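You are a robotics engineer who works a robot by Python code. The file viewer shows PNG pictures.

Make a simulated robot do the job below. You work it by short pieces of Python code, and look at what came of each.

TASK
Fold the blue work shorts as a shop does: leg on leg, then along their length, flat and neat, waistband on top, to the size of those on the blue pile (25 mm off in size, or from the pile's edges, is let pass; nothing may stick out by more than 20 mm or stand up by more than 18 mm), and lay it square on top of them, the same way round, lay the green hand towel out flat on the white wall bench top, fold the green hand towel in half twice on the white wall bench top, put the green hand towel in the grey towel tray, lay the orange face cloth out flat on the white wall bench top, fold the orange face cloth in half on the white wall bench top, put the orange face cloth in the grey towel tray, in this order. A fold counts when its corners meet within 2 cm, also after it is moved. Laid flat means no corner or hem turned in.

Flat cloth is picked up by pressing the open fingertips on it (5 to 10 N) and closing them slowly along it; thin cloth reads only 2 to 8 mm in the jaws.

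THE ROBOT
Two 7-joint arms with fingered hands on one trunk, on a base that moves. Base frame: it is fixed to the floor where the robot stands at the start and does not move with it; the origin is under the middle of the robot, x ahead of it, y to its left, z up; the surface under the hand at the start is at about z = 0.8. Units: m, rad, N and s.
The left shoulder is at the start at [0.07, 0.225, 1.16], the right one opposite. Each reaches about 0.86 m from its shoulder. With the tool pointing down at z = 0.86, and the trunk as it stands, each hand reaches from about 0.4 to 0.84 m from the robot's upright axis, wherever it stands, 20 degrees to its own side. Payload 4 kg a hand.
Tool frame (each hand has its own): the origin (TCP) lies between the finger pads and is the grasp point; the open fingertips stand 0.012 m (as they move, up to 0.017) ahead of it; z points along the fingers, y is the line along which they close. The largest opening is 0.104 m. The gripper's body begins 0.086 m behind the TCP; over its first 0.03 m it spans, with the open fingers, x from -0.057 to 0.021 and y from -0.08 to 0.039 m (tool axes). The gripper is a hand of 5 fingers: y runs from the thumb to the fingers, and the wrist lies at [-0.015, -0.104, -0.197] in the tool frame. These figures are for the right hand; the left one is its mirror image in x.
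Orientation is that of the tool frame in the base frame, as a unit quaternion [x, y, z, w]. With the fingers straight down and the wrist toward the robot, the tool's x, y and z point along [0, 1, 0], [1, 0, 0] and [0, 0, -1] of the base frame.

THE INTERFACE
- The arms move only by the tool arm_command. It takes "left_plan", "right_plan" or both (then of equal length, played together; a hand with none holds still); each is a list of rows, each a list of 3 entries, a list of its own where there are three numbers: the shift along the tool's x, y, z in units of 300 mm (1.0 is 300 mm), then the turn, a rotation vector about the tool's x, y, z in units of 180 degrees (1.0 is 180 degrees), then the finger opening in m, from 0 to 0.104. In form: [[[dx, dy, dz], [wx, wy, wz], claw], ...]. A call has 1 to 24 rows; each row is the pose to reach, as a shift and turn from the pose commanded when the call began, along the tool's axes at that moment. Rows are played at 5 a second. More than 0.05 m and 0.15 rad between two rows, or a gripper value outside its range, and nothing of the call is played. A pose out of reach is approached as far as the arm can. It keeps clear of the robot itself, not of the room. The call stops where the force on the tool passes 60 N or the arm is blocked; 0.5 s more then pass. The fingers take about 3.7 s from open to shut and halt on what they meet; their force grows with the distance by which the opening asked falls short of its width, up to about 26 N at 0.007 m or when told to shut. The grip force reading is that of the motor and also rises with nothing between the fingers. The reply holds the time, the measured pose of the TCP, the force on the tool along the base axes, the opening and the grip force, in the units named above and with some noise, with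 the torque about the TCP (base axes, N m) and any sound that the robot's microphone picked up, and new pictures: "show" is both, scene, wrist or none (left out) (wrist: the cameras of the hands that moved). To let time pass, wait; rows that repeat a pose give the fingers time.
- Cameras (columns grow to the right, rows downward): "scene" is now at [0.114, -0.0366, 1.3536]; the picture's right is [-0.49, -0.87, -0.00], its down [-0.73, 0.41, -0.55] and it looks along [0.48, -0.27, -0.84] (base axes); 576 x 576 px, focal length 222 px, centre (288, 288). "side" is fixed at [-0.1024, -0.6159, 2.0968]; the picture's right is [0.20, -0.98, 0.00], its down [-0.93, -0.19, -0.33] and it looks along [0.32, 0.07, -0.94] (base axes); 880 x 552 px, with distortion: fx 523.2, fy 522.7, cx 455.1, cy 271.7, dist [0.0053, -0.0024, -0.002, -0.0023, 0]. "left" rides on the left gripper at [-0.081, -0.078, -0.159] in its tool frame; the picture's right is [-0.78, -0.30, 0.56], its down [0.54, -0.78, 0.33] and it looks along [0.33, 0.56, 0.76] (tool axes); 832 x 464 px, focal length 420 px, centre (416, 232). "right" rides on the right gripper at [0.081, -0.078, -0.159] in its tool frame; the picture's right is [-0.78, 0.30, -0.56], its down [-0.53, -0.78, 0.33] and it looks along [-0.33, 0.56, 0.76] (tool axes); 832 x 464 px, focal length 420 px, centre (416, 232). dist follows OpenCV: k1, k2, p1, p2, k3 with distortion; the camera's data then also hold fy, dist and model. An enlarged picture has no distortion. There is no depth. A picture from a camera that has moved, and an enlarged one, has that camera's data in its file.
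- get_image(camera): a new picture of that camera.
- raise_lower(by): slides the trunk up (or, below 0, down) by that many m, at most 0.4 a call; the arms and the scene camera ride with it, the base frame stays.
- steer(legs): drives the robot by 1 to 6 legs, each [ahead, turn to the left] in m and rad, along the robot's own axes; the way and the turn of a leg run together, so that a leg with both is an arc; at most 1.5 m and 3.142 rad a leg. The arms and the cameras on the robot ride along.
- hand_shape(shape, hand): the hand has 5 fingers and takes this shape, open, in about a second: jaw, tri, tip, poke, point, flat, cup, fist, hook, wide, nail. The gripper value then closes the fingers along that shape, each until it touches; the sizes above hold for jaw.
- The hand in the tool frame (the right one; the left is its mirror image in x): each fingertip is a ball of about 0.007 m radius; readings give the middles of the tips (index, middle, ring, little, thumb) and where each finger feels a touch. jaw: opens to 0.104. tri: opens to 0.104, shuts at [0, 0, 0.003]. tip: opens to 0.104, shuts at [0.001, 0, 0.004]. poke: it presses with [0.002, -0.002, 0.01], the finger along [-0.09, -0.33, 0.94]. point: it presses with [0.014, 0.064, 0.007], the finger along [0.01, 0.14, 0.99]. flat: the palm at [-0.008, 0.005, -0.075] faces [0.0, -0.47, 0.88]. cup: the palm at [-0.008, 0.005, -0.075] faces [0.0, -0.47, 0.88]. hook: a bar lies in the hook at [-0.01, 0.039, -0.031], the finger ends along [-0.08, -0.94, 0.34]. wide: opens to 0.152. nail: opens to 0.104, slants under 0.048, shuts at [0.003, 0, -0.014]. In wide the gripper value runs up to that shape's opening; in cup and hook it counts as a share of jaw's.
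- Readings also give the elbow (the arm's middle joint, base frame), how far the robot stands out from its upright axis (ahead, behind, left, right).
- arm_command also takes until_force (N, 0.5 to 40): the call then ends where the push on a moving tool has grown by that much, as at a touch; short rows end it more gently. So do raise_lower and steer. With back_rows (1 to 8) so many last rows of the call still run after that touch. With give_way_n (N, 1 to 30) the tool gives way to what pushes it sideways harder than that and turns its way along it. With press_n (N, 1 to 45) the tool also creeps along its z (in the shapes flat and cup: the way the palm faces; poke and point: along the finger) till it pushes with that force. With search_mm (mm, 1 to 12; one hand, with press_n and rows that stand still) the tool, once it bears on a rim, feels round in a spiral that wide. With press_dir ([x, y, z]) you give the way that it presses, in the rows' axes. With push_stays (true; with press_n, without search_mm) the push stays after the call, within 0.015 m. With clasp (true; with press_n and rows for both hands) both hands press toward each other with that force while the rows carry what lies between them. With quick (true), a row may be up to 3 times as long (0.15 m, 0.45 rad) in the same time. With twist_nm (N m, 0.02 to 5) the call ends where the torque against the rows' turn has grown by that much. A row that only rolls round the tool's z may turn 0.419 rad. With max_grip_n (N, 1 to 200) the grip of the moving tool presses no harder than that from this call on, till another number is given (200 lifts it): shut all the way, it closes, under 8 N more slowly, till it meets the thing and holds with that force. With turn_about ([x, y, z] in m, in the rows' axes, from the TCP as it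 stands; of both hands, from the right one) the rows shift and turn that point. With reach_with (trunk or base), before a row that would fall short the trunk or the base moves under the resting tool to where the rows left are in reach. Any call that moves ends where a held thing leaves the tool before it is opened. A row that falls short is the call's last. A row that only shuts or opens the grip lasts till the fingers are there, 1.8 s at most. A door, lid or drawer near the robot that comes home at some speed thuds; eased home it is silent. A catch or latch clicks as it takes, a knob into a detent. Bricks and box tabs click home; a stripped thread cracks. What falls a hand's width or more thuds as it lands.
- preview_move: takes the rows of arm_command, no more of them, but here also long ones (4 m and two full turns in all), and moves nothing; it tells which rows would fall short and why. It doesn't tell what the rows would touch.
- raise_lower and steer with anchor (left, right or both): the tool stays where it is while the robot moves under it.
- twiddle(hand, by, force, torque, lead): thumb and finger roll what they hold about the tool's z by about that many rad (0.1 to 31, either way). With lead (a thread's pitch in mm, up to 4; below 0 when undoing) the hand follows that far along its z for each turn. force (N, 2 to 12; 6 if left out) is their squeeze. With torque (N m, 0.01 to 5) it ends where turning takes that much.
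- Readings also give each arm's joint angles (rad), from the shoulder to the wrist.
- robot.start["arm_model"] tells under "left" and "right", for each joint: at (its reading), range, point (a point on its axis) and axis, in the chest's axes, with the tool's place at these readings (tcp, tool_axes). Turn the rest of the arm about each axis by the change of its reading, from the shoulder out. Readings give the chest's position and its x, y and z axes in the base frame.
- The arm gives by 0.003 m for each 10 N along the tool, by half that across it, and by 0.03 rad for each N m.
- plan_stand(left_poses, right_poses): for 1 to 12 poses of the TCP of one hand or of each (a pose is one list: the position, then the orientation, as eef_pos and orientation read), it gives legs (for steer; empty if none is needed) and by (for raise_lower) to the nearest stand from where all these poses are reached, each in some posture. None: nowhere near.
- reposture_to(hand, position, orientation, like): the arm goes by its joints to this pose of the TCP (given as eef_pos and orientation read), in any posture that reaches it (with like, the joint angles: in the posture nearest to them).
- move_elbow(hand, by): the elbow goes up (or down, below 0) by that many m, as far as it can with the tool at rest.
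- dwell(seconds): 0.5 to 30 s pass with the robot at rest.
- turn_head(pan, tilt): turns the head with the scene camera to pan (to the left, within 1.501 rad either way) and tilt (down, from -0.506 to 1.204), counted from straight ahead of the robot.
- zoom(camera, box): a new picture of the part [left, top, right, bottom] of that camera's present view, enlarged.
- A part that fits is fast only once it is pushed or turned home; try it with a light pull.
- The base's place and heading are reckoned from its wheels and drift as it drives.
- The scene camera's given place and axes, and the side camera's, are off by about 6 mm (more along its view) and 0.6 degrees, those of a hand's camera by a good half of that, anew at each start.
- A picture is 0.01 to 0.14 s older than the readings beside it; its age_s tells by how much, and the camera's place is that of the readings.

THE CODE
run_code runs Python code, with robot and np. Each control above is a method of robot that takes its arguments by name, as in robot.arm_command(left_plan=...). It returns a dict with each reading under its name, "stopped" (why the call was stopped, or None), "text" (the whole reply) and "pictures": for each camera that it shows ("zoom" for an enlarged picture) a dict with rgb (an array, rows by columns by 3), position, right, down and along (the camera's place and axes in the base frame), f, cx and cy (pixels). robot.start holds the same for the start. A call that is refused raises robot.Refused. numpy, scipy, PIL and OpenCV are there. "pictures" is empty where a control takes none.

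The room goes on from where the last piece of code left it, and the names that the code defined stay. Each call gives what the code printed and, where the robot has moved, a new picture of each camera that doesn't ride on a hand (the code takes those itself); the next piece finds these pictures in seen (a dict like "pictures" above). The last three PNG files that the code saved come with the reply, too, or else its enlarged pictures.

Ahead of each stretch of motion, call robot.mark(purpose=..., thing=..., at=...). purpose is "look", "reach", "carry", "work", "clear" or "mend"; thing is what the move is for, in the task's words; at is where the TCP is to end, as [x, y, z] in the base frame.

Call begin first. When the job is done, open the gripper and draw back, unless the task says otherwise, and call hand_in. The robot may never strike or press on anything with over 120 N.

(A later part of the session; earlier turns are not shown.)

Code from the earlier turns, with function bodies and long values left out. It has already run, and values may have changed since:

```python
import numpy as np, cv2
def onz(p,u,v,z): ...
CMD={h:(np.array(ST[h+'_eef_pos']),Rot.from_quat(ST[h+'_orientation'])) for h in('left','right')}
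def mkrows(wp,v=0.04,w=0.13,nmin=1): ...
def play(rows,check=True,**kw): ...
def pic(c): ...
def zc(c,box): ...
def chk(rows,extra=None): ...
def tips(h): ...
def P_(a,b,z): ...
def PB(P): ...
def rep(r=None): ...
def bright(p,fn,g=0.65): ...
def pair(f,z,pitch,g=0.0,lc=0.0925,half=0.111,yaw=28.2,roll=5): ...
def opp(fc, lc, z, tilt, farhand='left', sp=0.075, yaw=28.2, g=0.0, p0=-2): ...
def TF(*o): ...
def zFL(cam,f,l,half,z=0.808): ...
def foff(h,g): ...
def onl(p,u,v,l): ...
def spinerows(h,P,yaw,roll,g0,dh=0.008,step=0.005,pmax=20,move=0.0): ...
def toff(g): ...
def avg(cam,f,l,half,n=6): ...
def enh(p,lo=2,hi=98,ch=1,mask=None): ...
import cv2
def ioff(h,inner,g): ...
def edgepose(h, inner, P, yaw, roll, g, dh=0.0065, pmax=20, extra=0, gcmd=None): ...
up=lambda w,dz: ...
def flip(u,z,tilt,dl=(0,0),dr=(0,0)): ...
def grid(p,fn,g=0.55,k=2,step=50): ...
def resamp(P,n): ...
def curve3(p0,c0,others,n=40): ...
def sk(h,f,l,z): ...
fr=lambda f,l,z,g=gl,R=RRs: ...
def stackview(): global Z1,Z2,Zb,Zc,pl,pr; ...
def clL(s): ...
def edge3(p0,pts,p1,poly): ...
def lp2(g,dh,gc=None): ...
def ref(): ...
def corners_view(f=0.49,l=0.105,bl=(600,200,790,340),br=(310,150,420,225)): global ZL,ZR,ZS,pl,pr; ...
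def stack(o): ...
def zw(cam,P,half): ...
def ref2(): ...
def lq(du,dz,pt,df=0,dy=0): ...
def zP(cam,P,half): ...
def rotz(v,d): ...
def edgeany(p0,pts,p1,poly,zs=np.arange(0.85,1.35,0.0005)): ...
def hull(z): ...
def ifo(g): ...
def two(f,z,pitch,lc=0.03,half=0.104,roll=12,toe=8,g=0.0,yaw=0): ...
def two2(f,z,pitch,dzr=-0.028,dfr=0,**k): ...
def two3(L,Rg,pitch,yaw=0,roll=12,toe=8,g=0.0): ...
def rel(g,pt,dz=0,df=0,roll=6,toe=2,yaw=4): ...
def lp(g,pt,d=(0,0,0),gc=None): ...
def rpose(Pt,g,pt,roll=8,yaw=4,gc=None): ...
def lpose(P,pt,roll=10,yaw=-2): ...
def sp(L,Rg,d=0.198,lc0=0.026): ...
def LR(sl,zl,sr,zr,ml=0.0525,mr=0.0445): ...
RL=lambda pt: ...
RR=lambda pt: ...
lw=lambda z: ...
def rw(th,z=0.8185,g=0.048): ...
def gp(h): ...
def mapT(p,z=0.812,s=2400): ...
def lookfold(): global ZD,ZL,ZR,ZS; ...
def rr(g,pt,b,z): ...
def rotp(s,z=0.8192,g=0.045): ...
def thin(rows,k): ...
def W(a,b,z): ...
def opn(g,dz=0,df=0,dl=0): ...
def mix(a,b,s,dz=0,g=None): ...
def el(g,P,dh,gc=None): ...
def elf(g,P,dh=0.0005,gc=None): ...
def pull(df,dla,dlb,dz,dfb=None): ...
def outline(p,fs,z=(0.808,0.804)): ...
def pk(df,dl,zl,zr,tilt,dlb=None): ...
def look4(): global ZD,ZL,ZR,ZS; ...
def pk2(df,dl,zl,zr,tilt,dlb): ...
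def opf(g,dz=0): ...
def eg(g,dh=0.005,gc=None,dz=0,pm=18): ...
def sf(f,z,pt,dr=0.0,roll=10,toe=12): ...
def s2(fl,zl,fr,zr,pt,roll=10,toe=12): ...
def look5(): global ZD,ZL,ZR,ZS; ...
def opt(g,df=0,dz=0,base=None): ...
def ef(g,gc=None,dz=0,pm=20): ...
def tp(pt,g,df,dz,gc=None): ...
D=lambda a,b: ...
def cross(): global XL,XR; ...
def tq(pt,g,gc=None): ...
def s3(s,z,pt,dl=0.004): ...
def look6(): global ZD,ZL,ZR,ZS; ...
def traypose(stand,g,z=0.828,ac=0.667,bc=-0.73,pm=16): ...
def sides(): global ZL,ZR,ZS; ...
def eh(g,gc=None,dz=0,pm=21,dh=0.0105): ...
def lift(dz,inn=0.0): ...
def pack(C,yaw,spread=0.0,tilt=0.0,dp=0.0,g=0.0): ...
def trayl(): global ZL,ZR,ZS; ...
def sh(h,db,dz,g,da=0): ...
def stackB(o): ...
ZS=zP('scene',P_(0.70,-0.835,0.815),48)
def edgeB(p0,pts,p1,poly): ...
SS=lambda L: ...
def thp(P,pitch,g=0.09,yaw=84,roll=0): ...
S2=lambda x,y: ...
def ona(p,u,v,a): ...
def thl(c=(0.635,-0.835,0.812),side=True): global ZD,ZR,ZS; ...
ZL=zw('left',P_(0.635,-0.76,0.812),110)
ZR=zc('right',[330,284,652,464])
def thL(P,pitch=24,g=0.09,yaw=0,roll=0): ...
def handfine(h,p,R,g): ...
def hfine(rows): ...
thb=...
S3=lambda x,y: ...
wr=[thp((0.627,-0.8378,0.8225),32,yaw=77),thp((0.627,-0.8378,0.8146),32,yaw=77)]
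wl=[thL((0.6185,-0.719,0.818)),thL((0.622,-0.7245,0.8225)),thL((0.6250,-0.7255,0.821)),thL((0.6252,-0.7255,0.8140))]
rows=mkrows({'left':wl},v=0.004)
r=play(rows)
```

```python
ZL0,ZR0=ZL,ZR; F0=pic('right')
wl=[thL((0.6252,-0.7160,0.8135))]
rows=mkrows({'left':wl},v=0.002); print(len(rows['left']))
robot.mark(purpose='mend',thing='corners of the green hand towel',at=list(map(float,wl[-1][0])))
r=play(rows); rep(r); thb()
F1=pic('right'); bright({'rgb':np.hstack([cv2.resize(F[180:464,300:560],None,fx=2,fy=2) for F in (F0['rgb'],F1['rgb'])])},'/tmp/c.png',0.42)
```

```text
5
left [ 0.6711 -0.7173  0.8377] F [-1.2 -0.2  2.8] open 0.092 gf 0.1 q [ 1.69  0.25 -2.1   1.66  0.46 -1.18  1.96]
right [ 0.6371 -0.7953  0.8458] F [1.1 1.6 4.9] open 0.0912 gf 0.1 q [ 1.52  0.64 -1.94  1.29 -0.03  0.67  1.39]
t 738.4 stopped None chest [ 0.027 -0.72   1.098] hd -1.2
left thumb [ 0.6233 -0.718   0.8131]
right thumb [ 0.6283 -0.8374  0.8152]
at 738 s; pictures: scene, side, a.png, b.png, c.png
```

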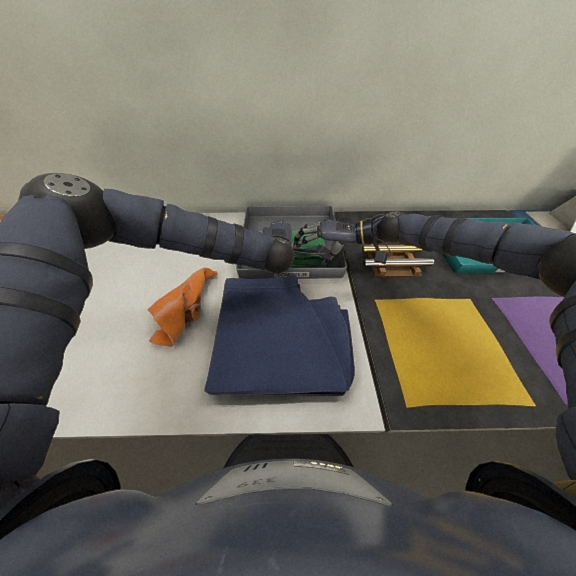

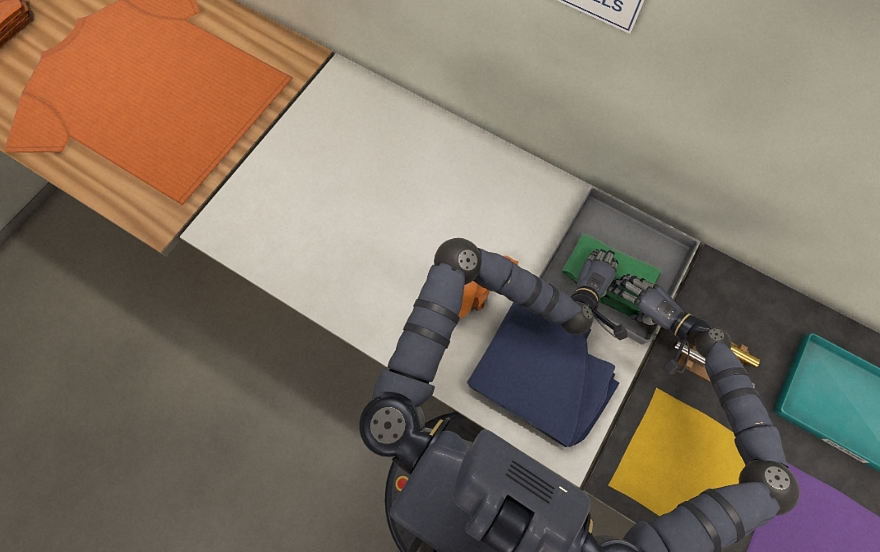

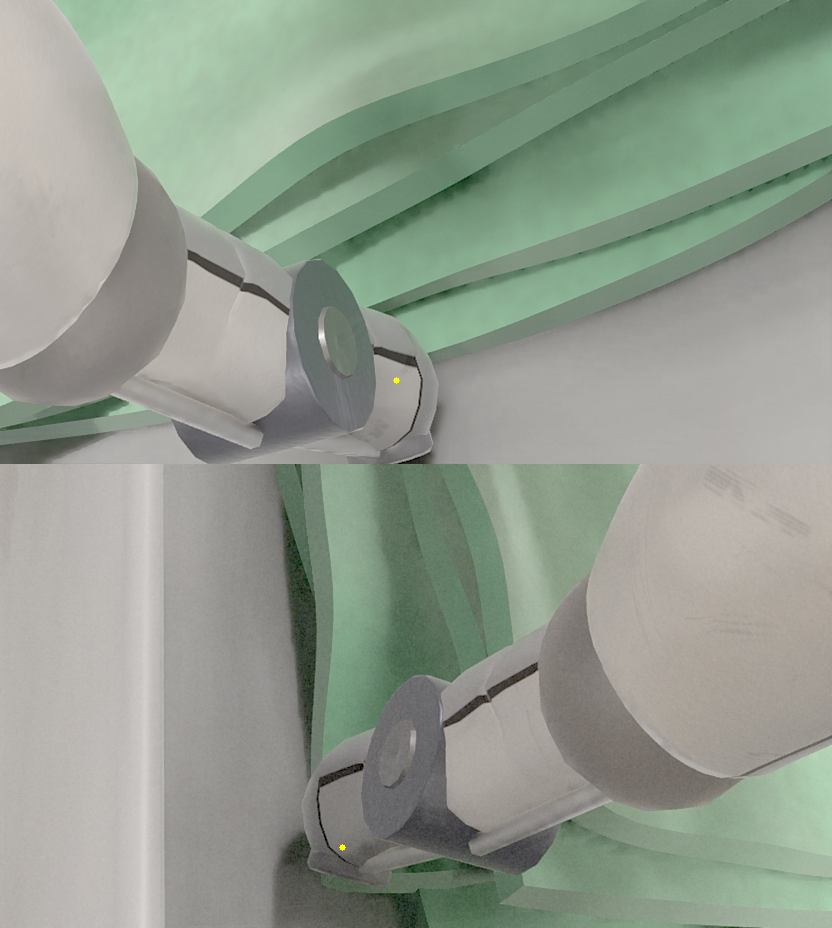

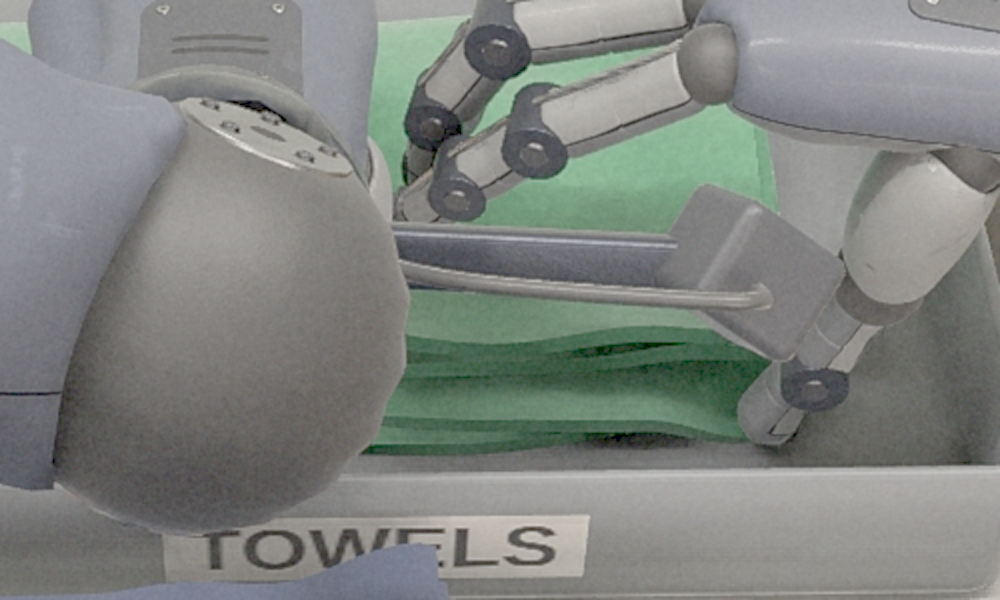

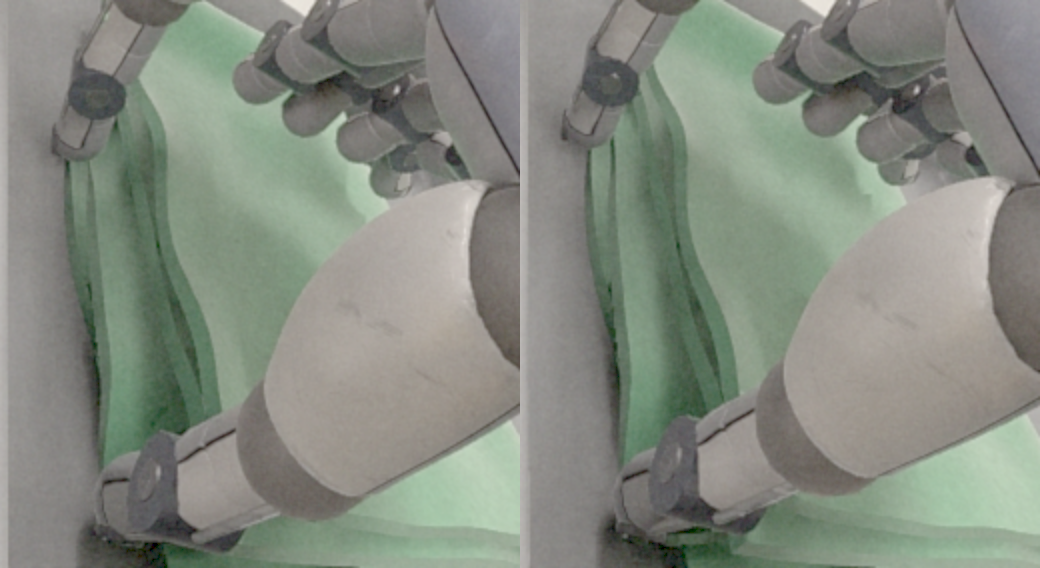

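```python
def tR(P): return thp(P,32,yaw=77)
wl=[thL((0.620,-0.715,0.822)),thL((0.620,-0.70,0.855)),thL((0.62,-0.665,0.885)),thL((0.61,-0.62,0.90),22,0.09,-10)]
wr=[tR((0.6265,-0.8378,0.821)),tR((0.620,-0.8378,0.825)),tR((0.612,-0.8378,0.823)),tR((0.6105,-0.8378,0.8158))]
rows=mkrows({'left':wl,'right':wr},v=0.014,nmin=10); print(len(rows['left']),chk(rows),hfine(rows))
robot.mark(purpose='mend',thing='second corner of the green hand towel',at=list(map(float,wr[-1][0])))
r=play(rows); rep(r)
def thc():
    global ZL,ZR,ZS
    print('thumb',PB(tips('right')[4]).round(4))
    ZR=zc('right',[300,284,622,464]); ZL=zw('left',P_(0.64,-0.845,0.815),45); bright({'rgb':np.vstack([ZL['rgb'],ZR['rgb']])},'/tmp/a.png',0.42)
    ZS=zP('scene',P_(0.68,-0.83,0.83),48); bright({'rgb':cv2.resize(ZS['rgb'][108:438,128:458],None,fx=2.5,fy=2.5,interpolation=cv2.INTER_CUBIC)},'/tmp/b.png',0.45)
thc()
```

```text
10 every row is in reach [0.023 0.026 0.031 0.036 0.045 0.056 0.067 0.083 0.099 0.116]
left [ 0.657  -0.6278  0.922 ] F [ 1.5  0.1 -0.1] open 0.0916 gf 0.2 q [ 1.93  0.62 -2.13  1.92  0.56 -0.92  1.7 ]
right [ 0.6205 -0.7952  0.8451] F [ 0.4 -0.1  1.8] open 0.0916 gf 0.1 q [ 1.52  0.69 -1.94  1.38 -0.04  0.63  1.39]
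t 740.8 stopped None chest [ 0.027 -0.719  1.099] hd -1.2
thumb [ 0.6116 -0.8372  0.8145]
at 741 s; pictures: scene, side, a.png, b.png
```

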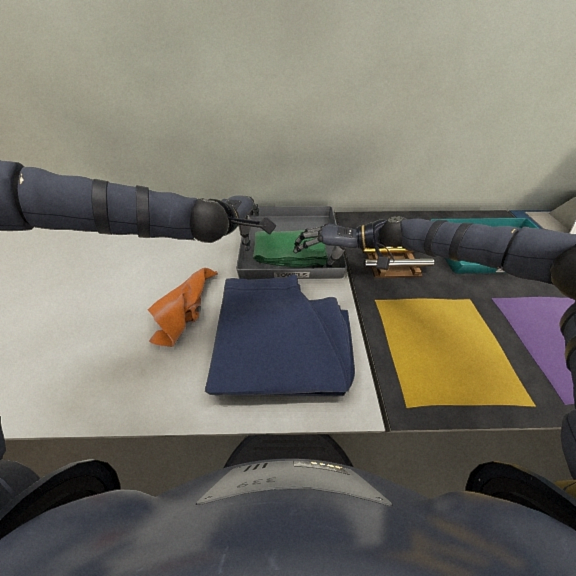

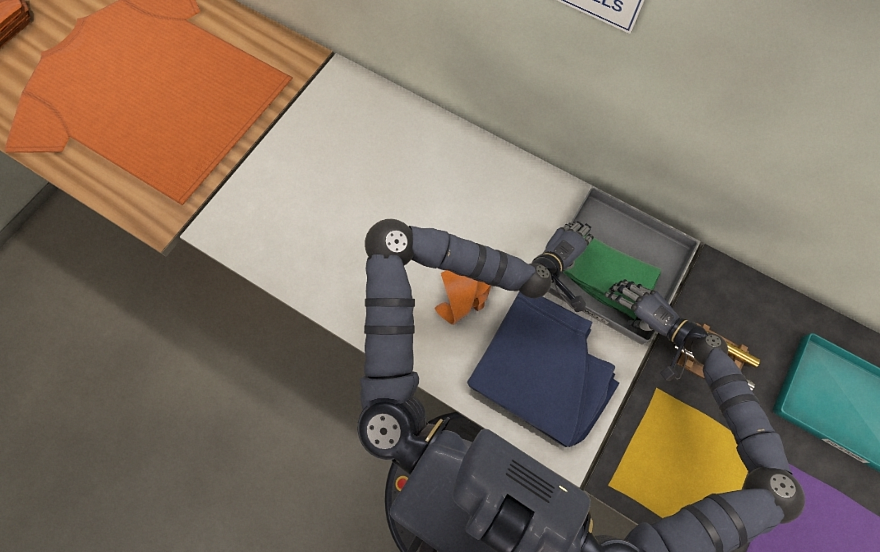

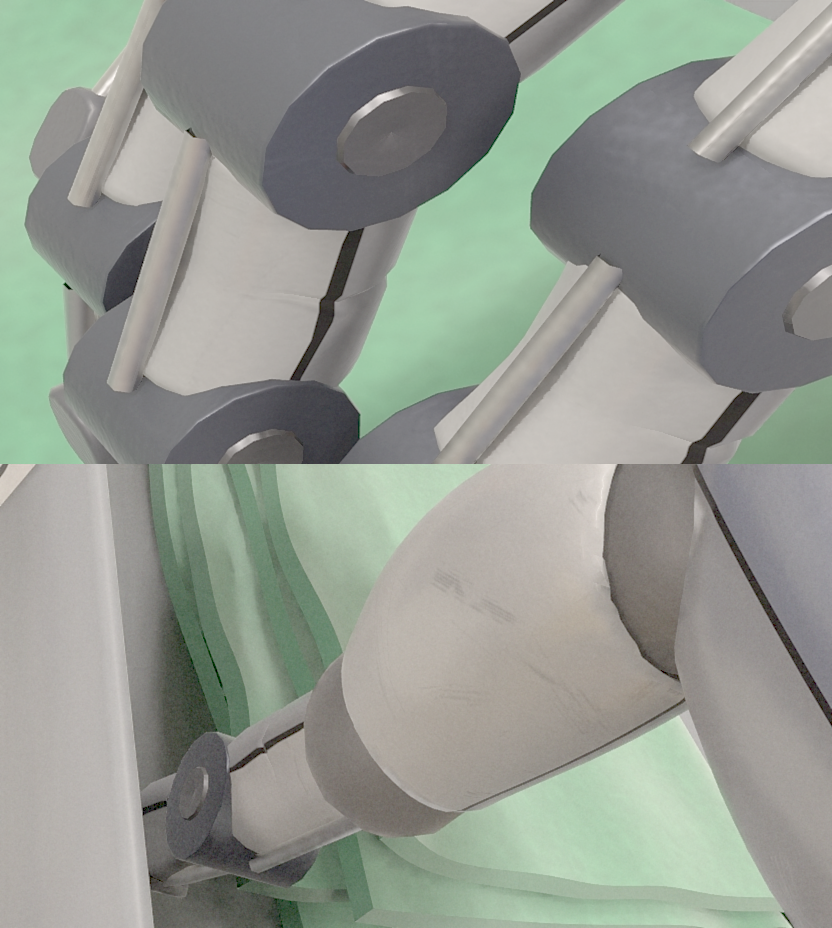

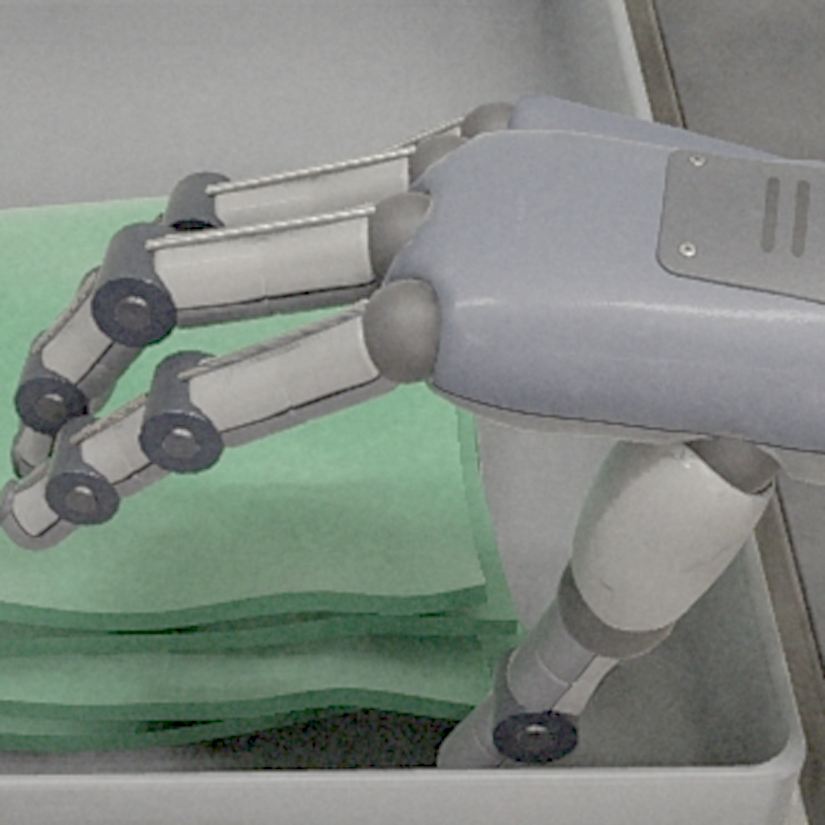

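```python
wr=[tR((0.617,-0.838,0.8160)),tR((0.623,-0.8385,0.8195)),tR((0.629,-0.8395,0.822)),tR((0.6345,-0.840,0.8215))]
rows=mkrows({'right':wr},v=0.005); print(len(rows['right']))
robot.mark(purpose='mend',thing='second corner of the green hand towel',at=list(map(float,wr[-1][0])))
r=play(rows); rep(r); thl((0.65,-0.85,0.815))
```

```text
6
left [ 0.6573 -0.6285  0.9216] F [1.8 1.2 0. ] open 0.0916 gf 0.0 q [ 1.93  0.62 -2.13  1.92  0.56 -0.92  1.7 ]
right [ 0.6449 -0.7982  0.8506] F [-2.5  0.2  2.6] open 0.0916 gf 0.0 q [ 1.52  0.63 -1.93  1.25 -0.04  0.7   1.4 ]
t 742.4 stopped None chest [ 0.028 -0.72   1.099] hd -1.2
thumb [ 0.636  -0.8402  0.82  ]
at 742 s; pictures: scene, side, a.png, b.png, c.png
```

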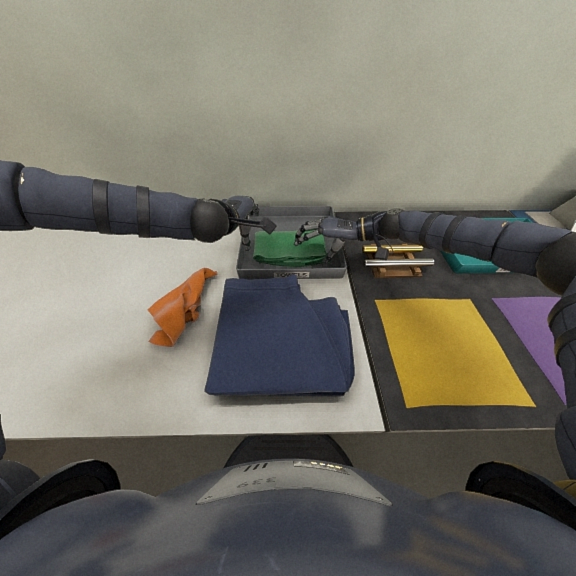

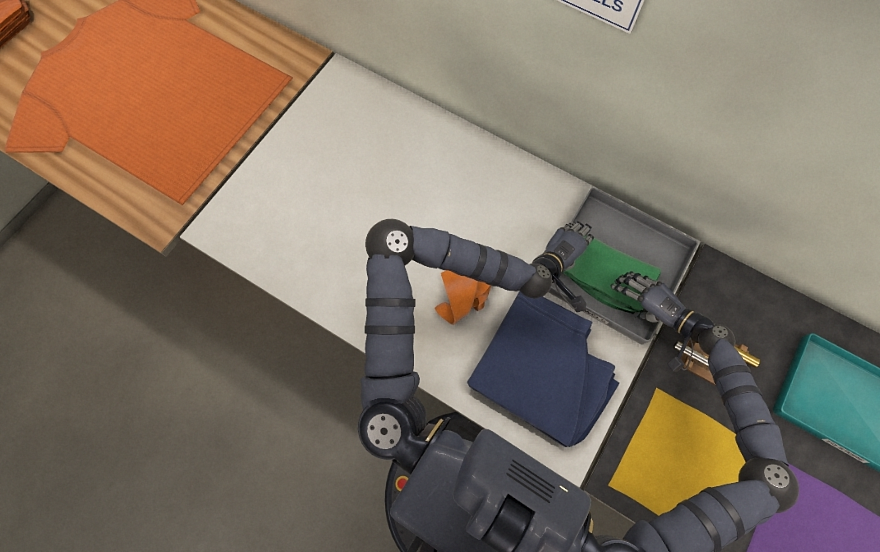

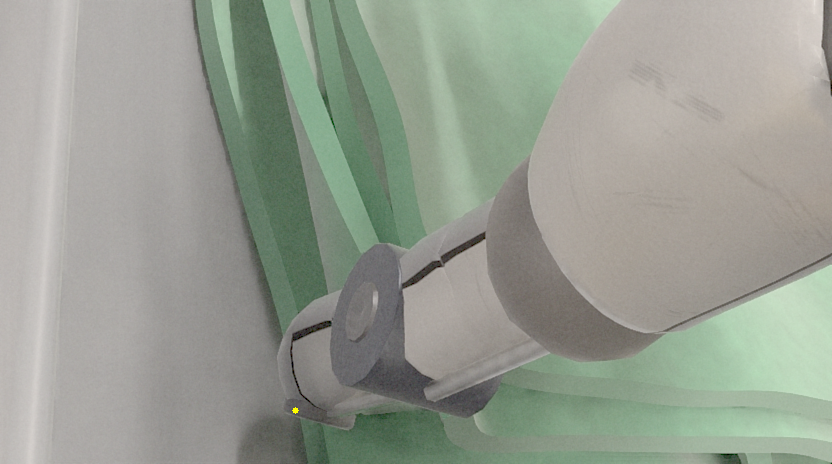

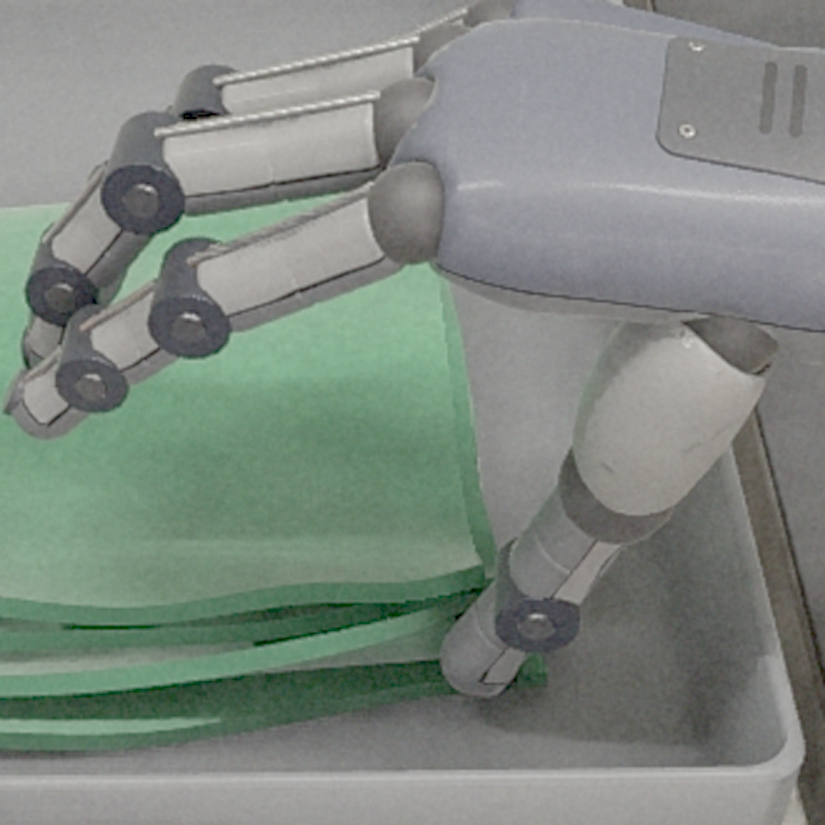

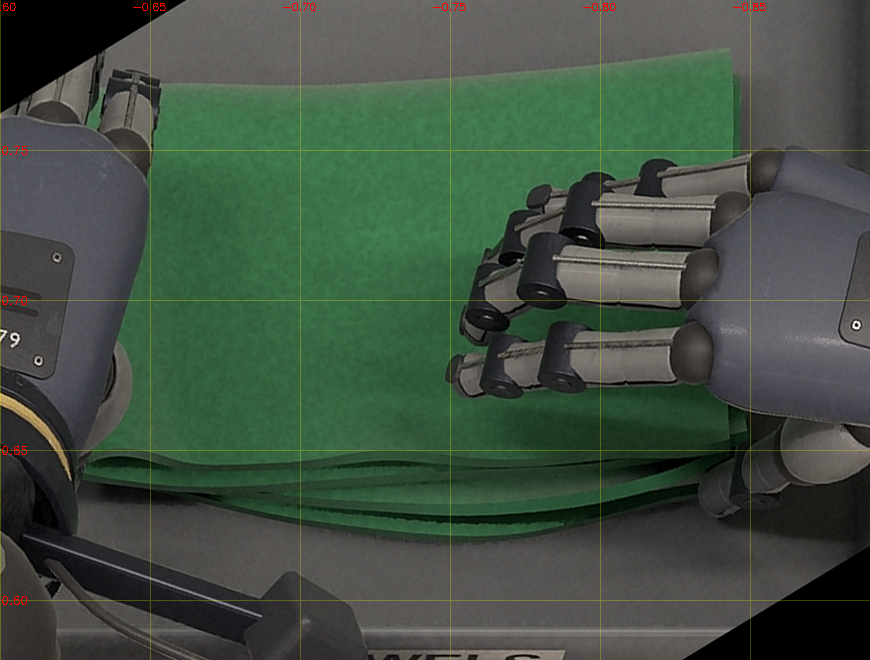

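```python
ZL=zw('left',P_(0.63,-0.76,0.815),80); bright(ZL,'/tmp/a.png',0.45)
ZS=zP('scene',P_(0.63,-0.76,0.82),48); bright({'rgb':cv2.resize(ZS['rgb'][200:340,88:488],None,fx=3,fy=3,interpolation=cv2.INTER_CUBIC)},'/tmp/b.png',0.45)
ZR=zw('right',P_(0.63,-0.76,0.815),80); bright(ZR,'/tmp/c.png',0.45)
```

```text
at 742 s; pictures: a.png, b.png, c.png
```

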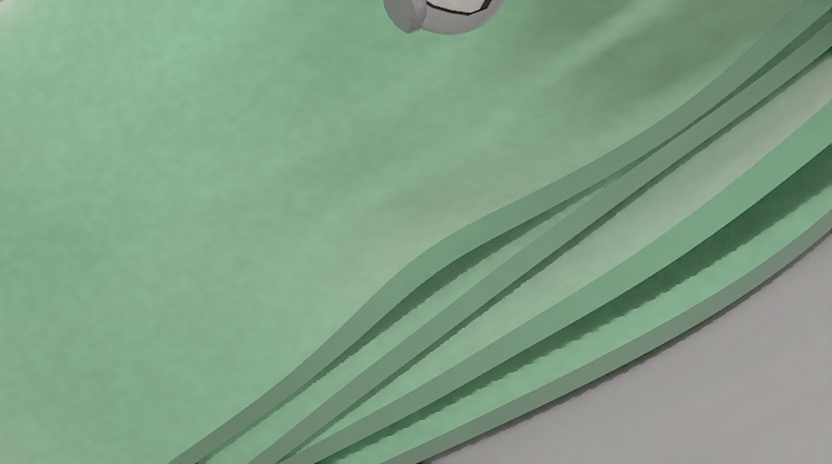

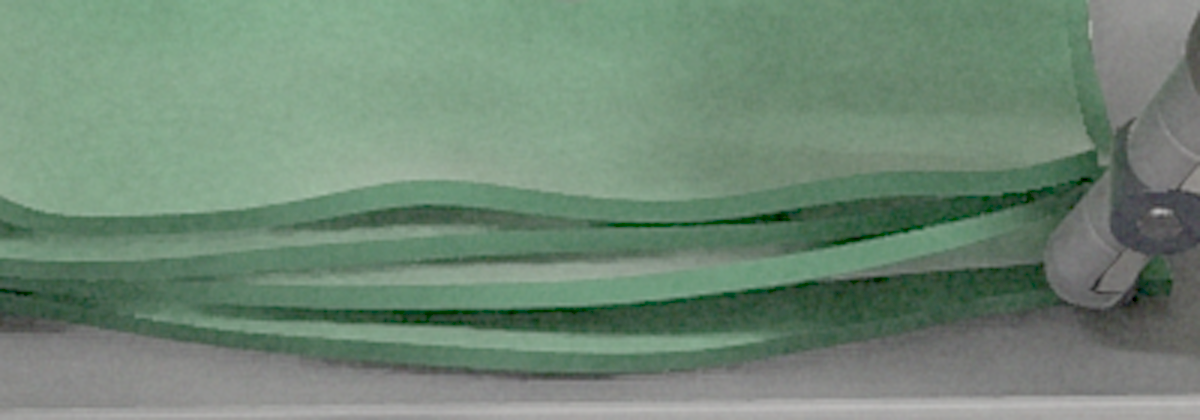

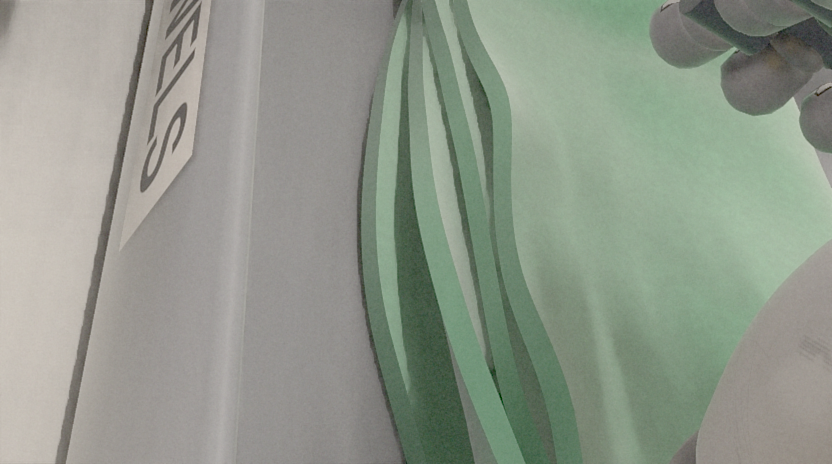

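```python
cr=(CMD['right'][0],CMD['right'][1],0.09)
for yaw,roll in ((0,0),(6,0),(0,8),(0,-8),(4,8),(4,-8)):
    w=thL((0.627,-0.737,0.815),24,0.09,yaw,roll)
    print(yaw,roll,hfine({'left':[w],'right':[cr]}),PB(w[0]+w[1].apply([0.015,-0.104,-0.197])).round(3),PB(w[0]+w[1].apply([-0.006,0.052,0.003])).round(3),chk({'left':[mix((*CMD['left'],0.09),w,0.5),w]}))
```

```text
0 0 [0.003] [ 0.499 -0.722  0.977] [ 0.723 -0.743  0.858] every row is in reach
6 0 [0.005] [ 0.498 -0.735  0.977] [ 0.723 -0.733  0.858] every row is in reach
0 8 [-0.006] [ 0.499 -0.75   0.977] [ 0.723 -0.743  0.857] every row is in reach
0 -8 [0.011] [ 0.501 -0.694  0.973] [ 0.723 -0.743  0.858] every row is in reach
4 8 [-0.004] [ 0.5   -0.759  0.977] [ 0.723 -0.736  0.857] every row is in reach
4 -8 [0.012] [ 0.498 -0.703  0.973] [ 0.723 -0.736  0.858] every row is in reach
at 742 s; pictures: scene, side
```

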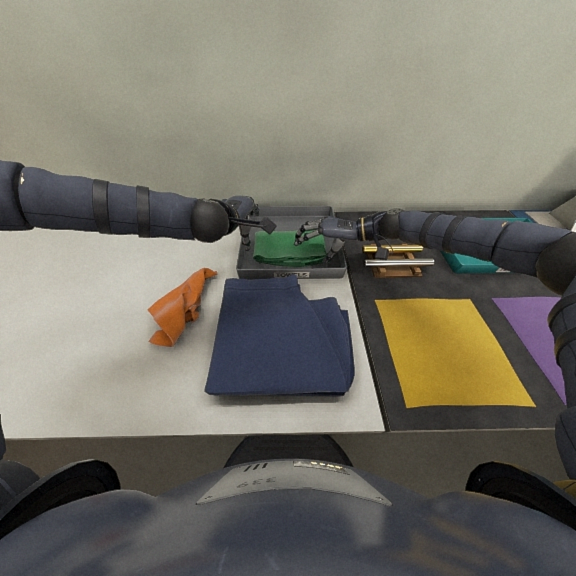

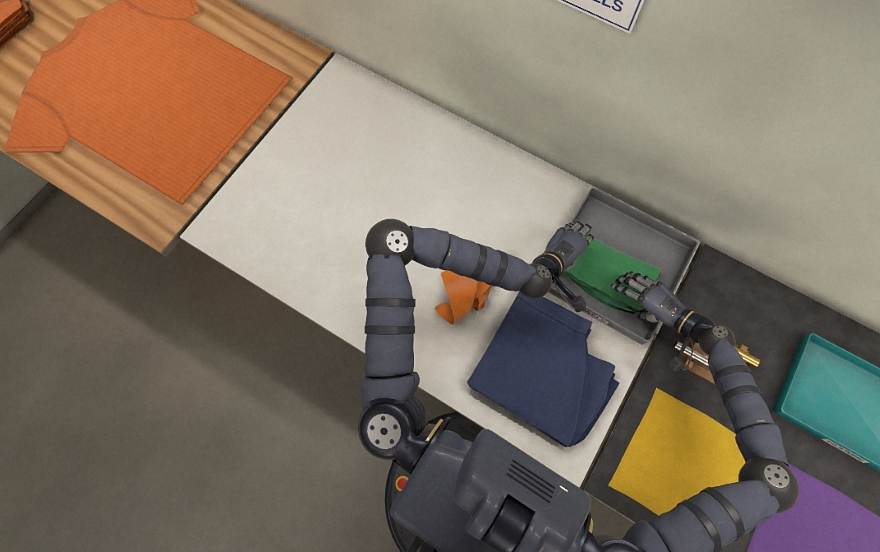

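```python
def tL(P): return thL(P,24,0.09,2,-10)
wl=[thL((0.613,-0.68,0.882),23,0.09,-3,-6),tL((0.615,-0.722,0.850)),tL((0.6155,-0.733,0.824)),tL((0.6165,-0.734,0.8168))]
rows=mkrows({'left':wl},v=0.016)
CM0=dict(CMD); CMD['left']=wl[-1][:2]
r2=mkrows({'left':[tL((0.6205,-0.734,0.8182)),tL((0.6245,-0.734,0.8205)),tL((0.6282,-0.734,0.820)),tL((0.6284,-0.734,0.8146))]},v=0.0035); CMD.update(CM0)
rows['left']+=r2['left']; print(len(rows['left']),chk(rows),hfine({'left':rows['left'],'right':[cr]*len(rows['left'])}))
robot.mark(purpose='mend',thing='corners of the green hand towel',at=list(map(float,rows['left'][-1][0])))
r=play(rows); rep(r); thb()
```

```text
15 every row is in reach [0.101 0.087 0.071 0.056 0.044 0.036 0.028 0.022 0.016 0.017 0.018 0.019
 0.019 0.018 0.016]
left [ 0.6752 -0.7309  0.8377] F [-1.2  1.2  0.4] open 0.0904 gf 0.0 q [ 1.64  0.3  -2.06  1.67  0.37 -1.08  2.04]
right [ 0.6448 -0.7983  0.8505] F [-1.7 -0.2  1.2] open 0.0916 gf 0.0 q [ 1.52  0.64 -1.93  1.25 -0.04  0.7   1.41]
t 745.8 stopped None chest [ 0.028 -0.72   1.098] hd -1.2
left thumb [ 0.6279 -0.733   0.8135]
right thumb [ 0.6359 -0.8403  0.8199]
at 746 s; pictures: scene, side, a.png, b.png
```

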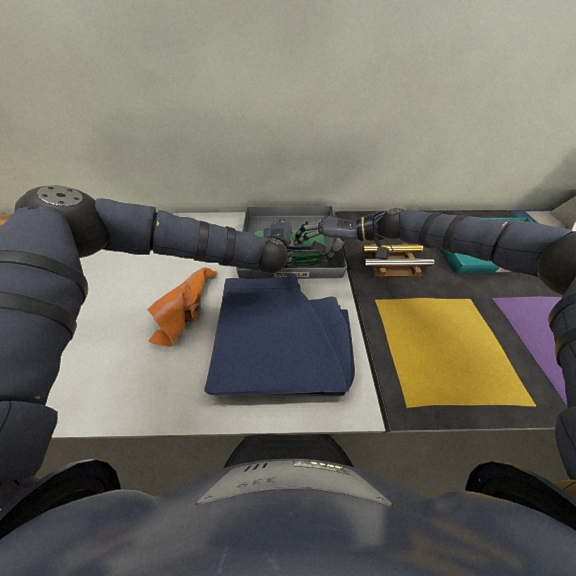

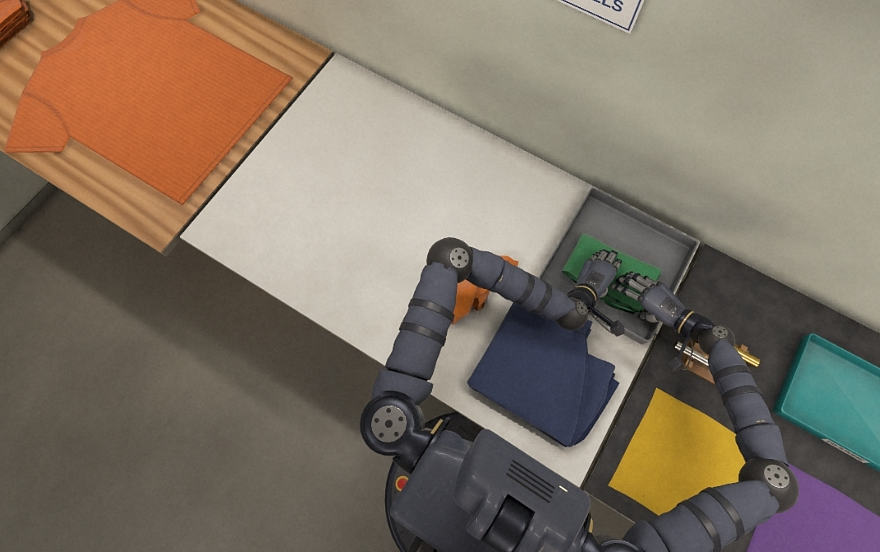

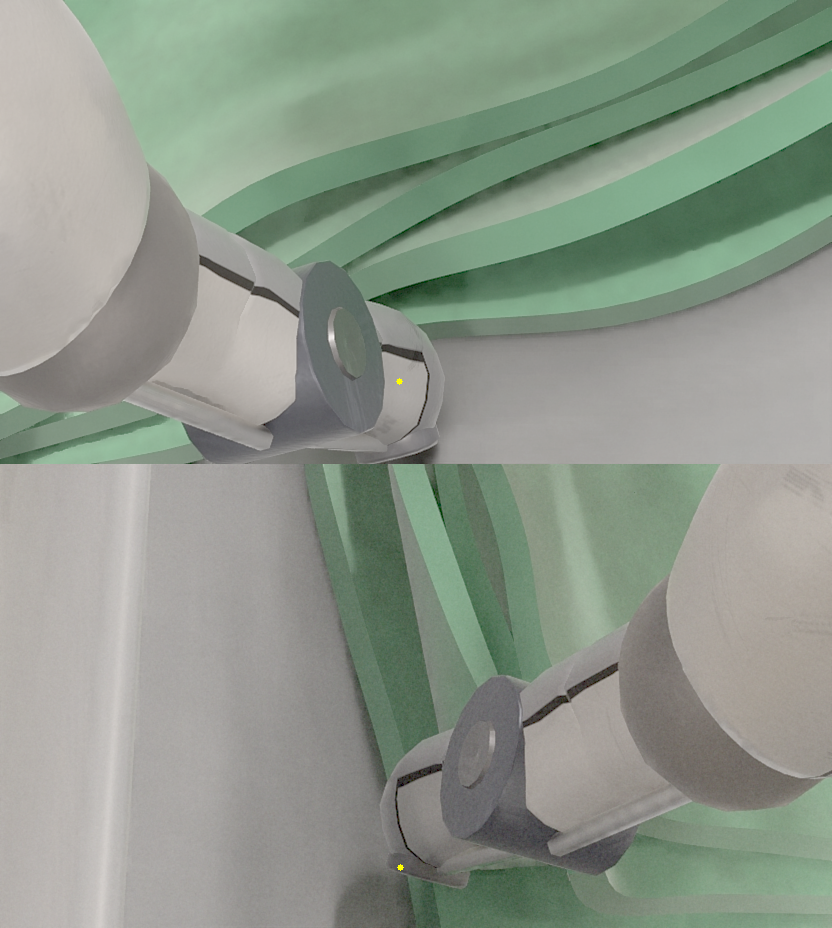

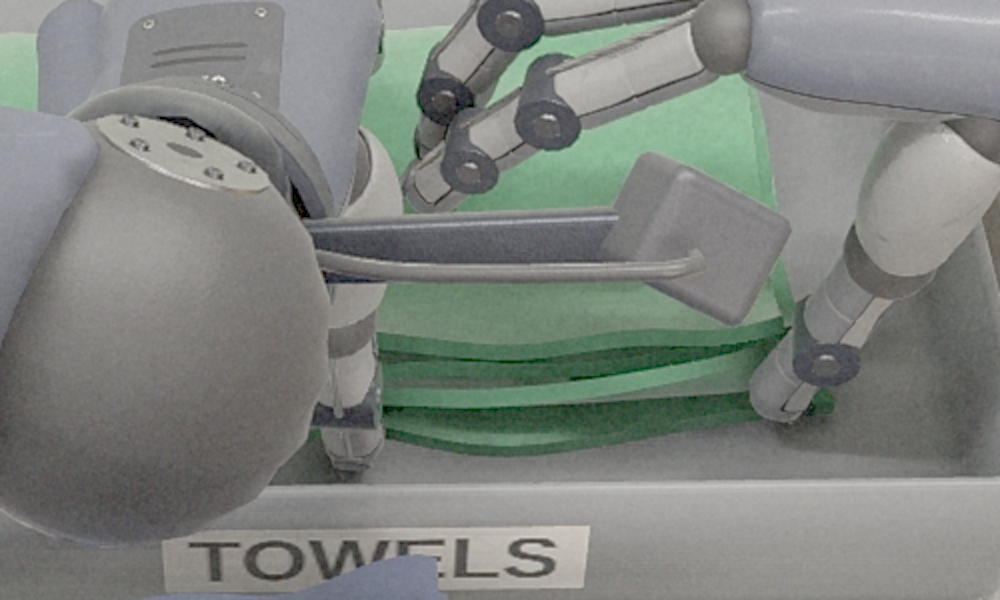

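```python
rows=mkrows({'left':[tL((0.615,-0.735,0.8155)),tL((0.6125,-0.736,0.819)),tL((0.613,-0.737,0.8225))]},v=0.005)
robot.mark(purpose='mend',thing='corners of the green hand towel',at=list(map(float,rows['left'][-1][0])))
r=play(rows); rep(r); thb()
ZQ=zw('right',P_(0.63,-0.75,0.815),60); bright(ZQ,'/tmp/c.png',0.45)
```

```text
left [ 0.6595 -0.7342  0.8454] F [-0.4  1.5 -0.4] open 0.0901 gf 0.0 q [ 1.65  0.31 -2.04  1.73  0.37 -1.14  2.04]
right [ 0.6448 -0.7983  0.8504] F [-1.7 -0.4  1.2] open 0.0916 gf 0.0 q [ 1.52  0.64 -1.93  1.25 -0.04  0.7   1.41]
t 747.2 stopped None chest [ 0.028 -0.72   1.098] hd -1.2
left thumb [ 0.6123 -0.7363  0.8211]
right thumb [ 0.6358 -0.8402  0.8198]
at 747 s; pictures: scene, side, a.png, b.png, c.png
```

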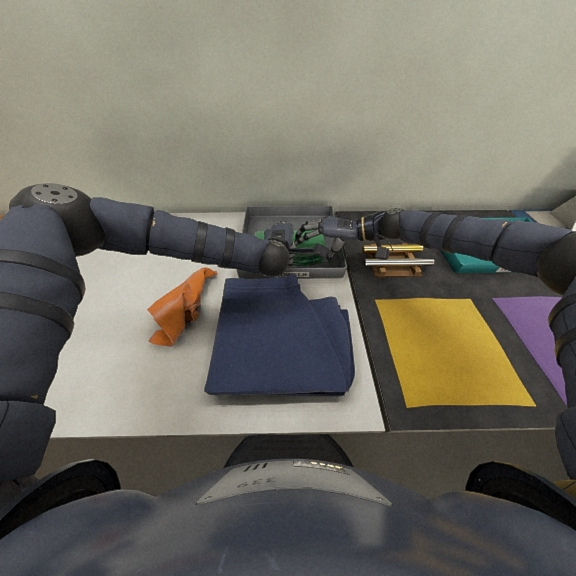

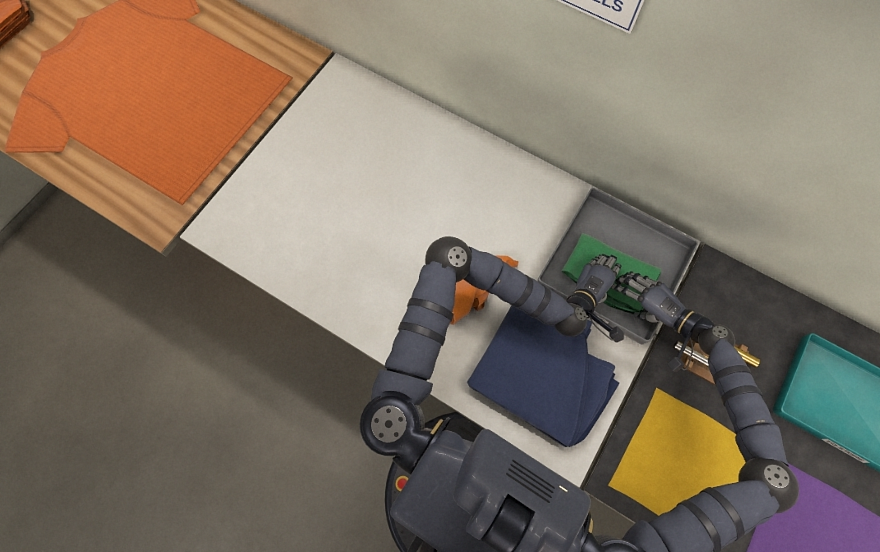

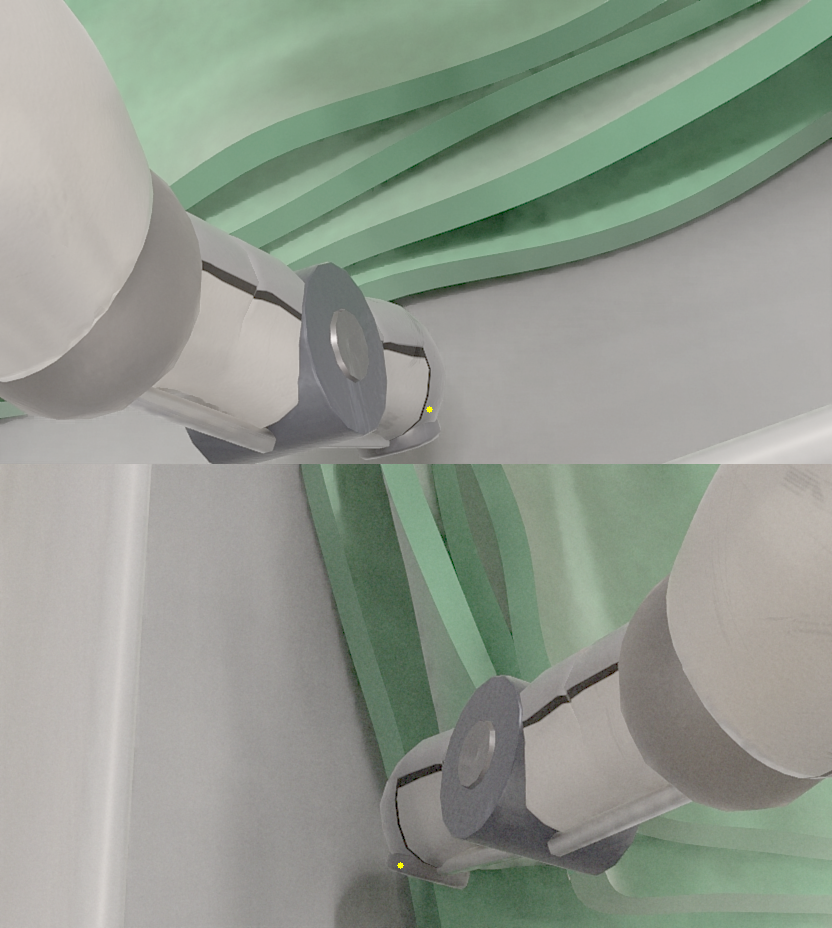

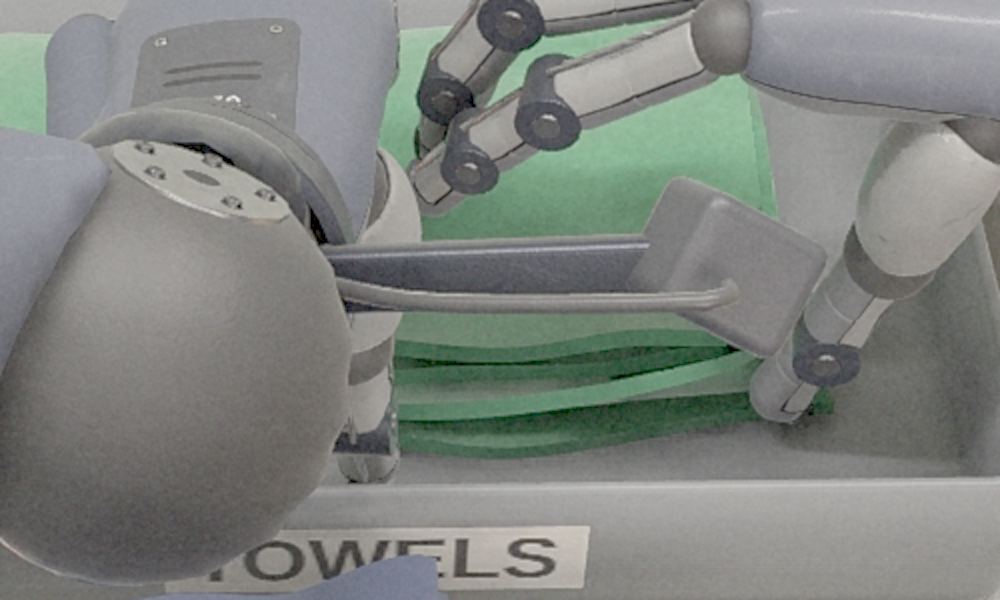

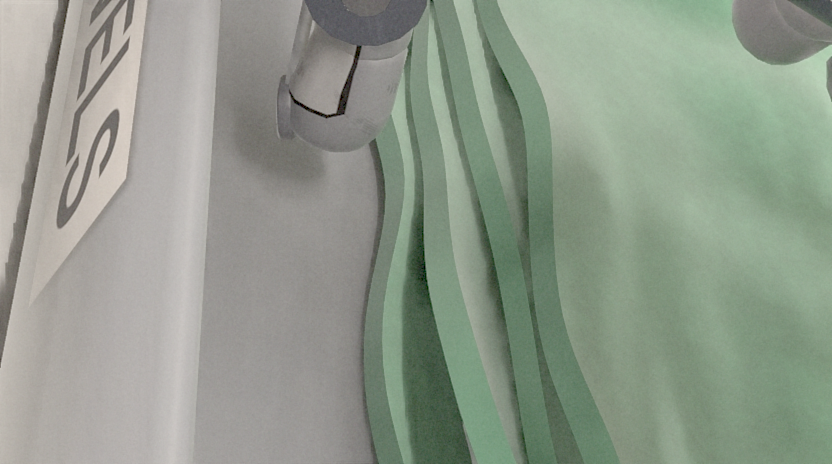

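```python
wl=[tL((0.613,-0.73,0.84)),thL((0.612,-0.69,0.88),23,0.09,-3,-6),thL((0.61,-0.62,0.905),22,0.09,-10)]
wr=[tR((0.636,-0.8415,0.8235)),tR((0.6405,-0.8425,0.823)),tR((0.6408,-0.8425,0.8146))]
rows=mkrows({'left':wl,'right':wr},v=0.018,nmin=8); print(len(rows['left']),chk(rows),hfine(rows))
robot.mark(purpose='mend',thing='bottom corner of the green hand towel',at=list(map(float,wr[-1][0])))
r=play(rows); rep(r); thl((0.65,-0.85,0.815))
```

```text
8 every row is in reach [0.021 0.029 0.041 0.055 0.07  0.086 0.103 0.119]
left [ 0.6571 -0.6284  0.9267] F [ 1.5  0.5 -0.1] open 0.0901 gf 0.1 q [ 1.94  0.62 -2.13  1.92  0.57 -0.91  1.69]
right [ 0.6509 -0.8011  0.8454] F [-1.1 -0.1  5.4] open 0.0904 gf 0.0 q [ 1.51  0.62 -1.93  1.21 -0.04  0.72  1.4 ]
t 749.3 stopped None chest [ 0.027 -0.72   1.098] hd -1.2
thumb [ 0.6416 -0.843   0.8153]
at 749 s; pictures: scene, side, a.png, b.png, c.png
```

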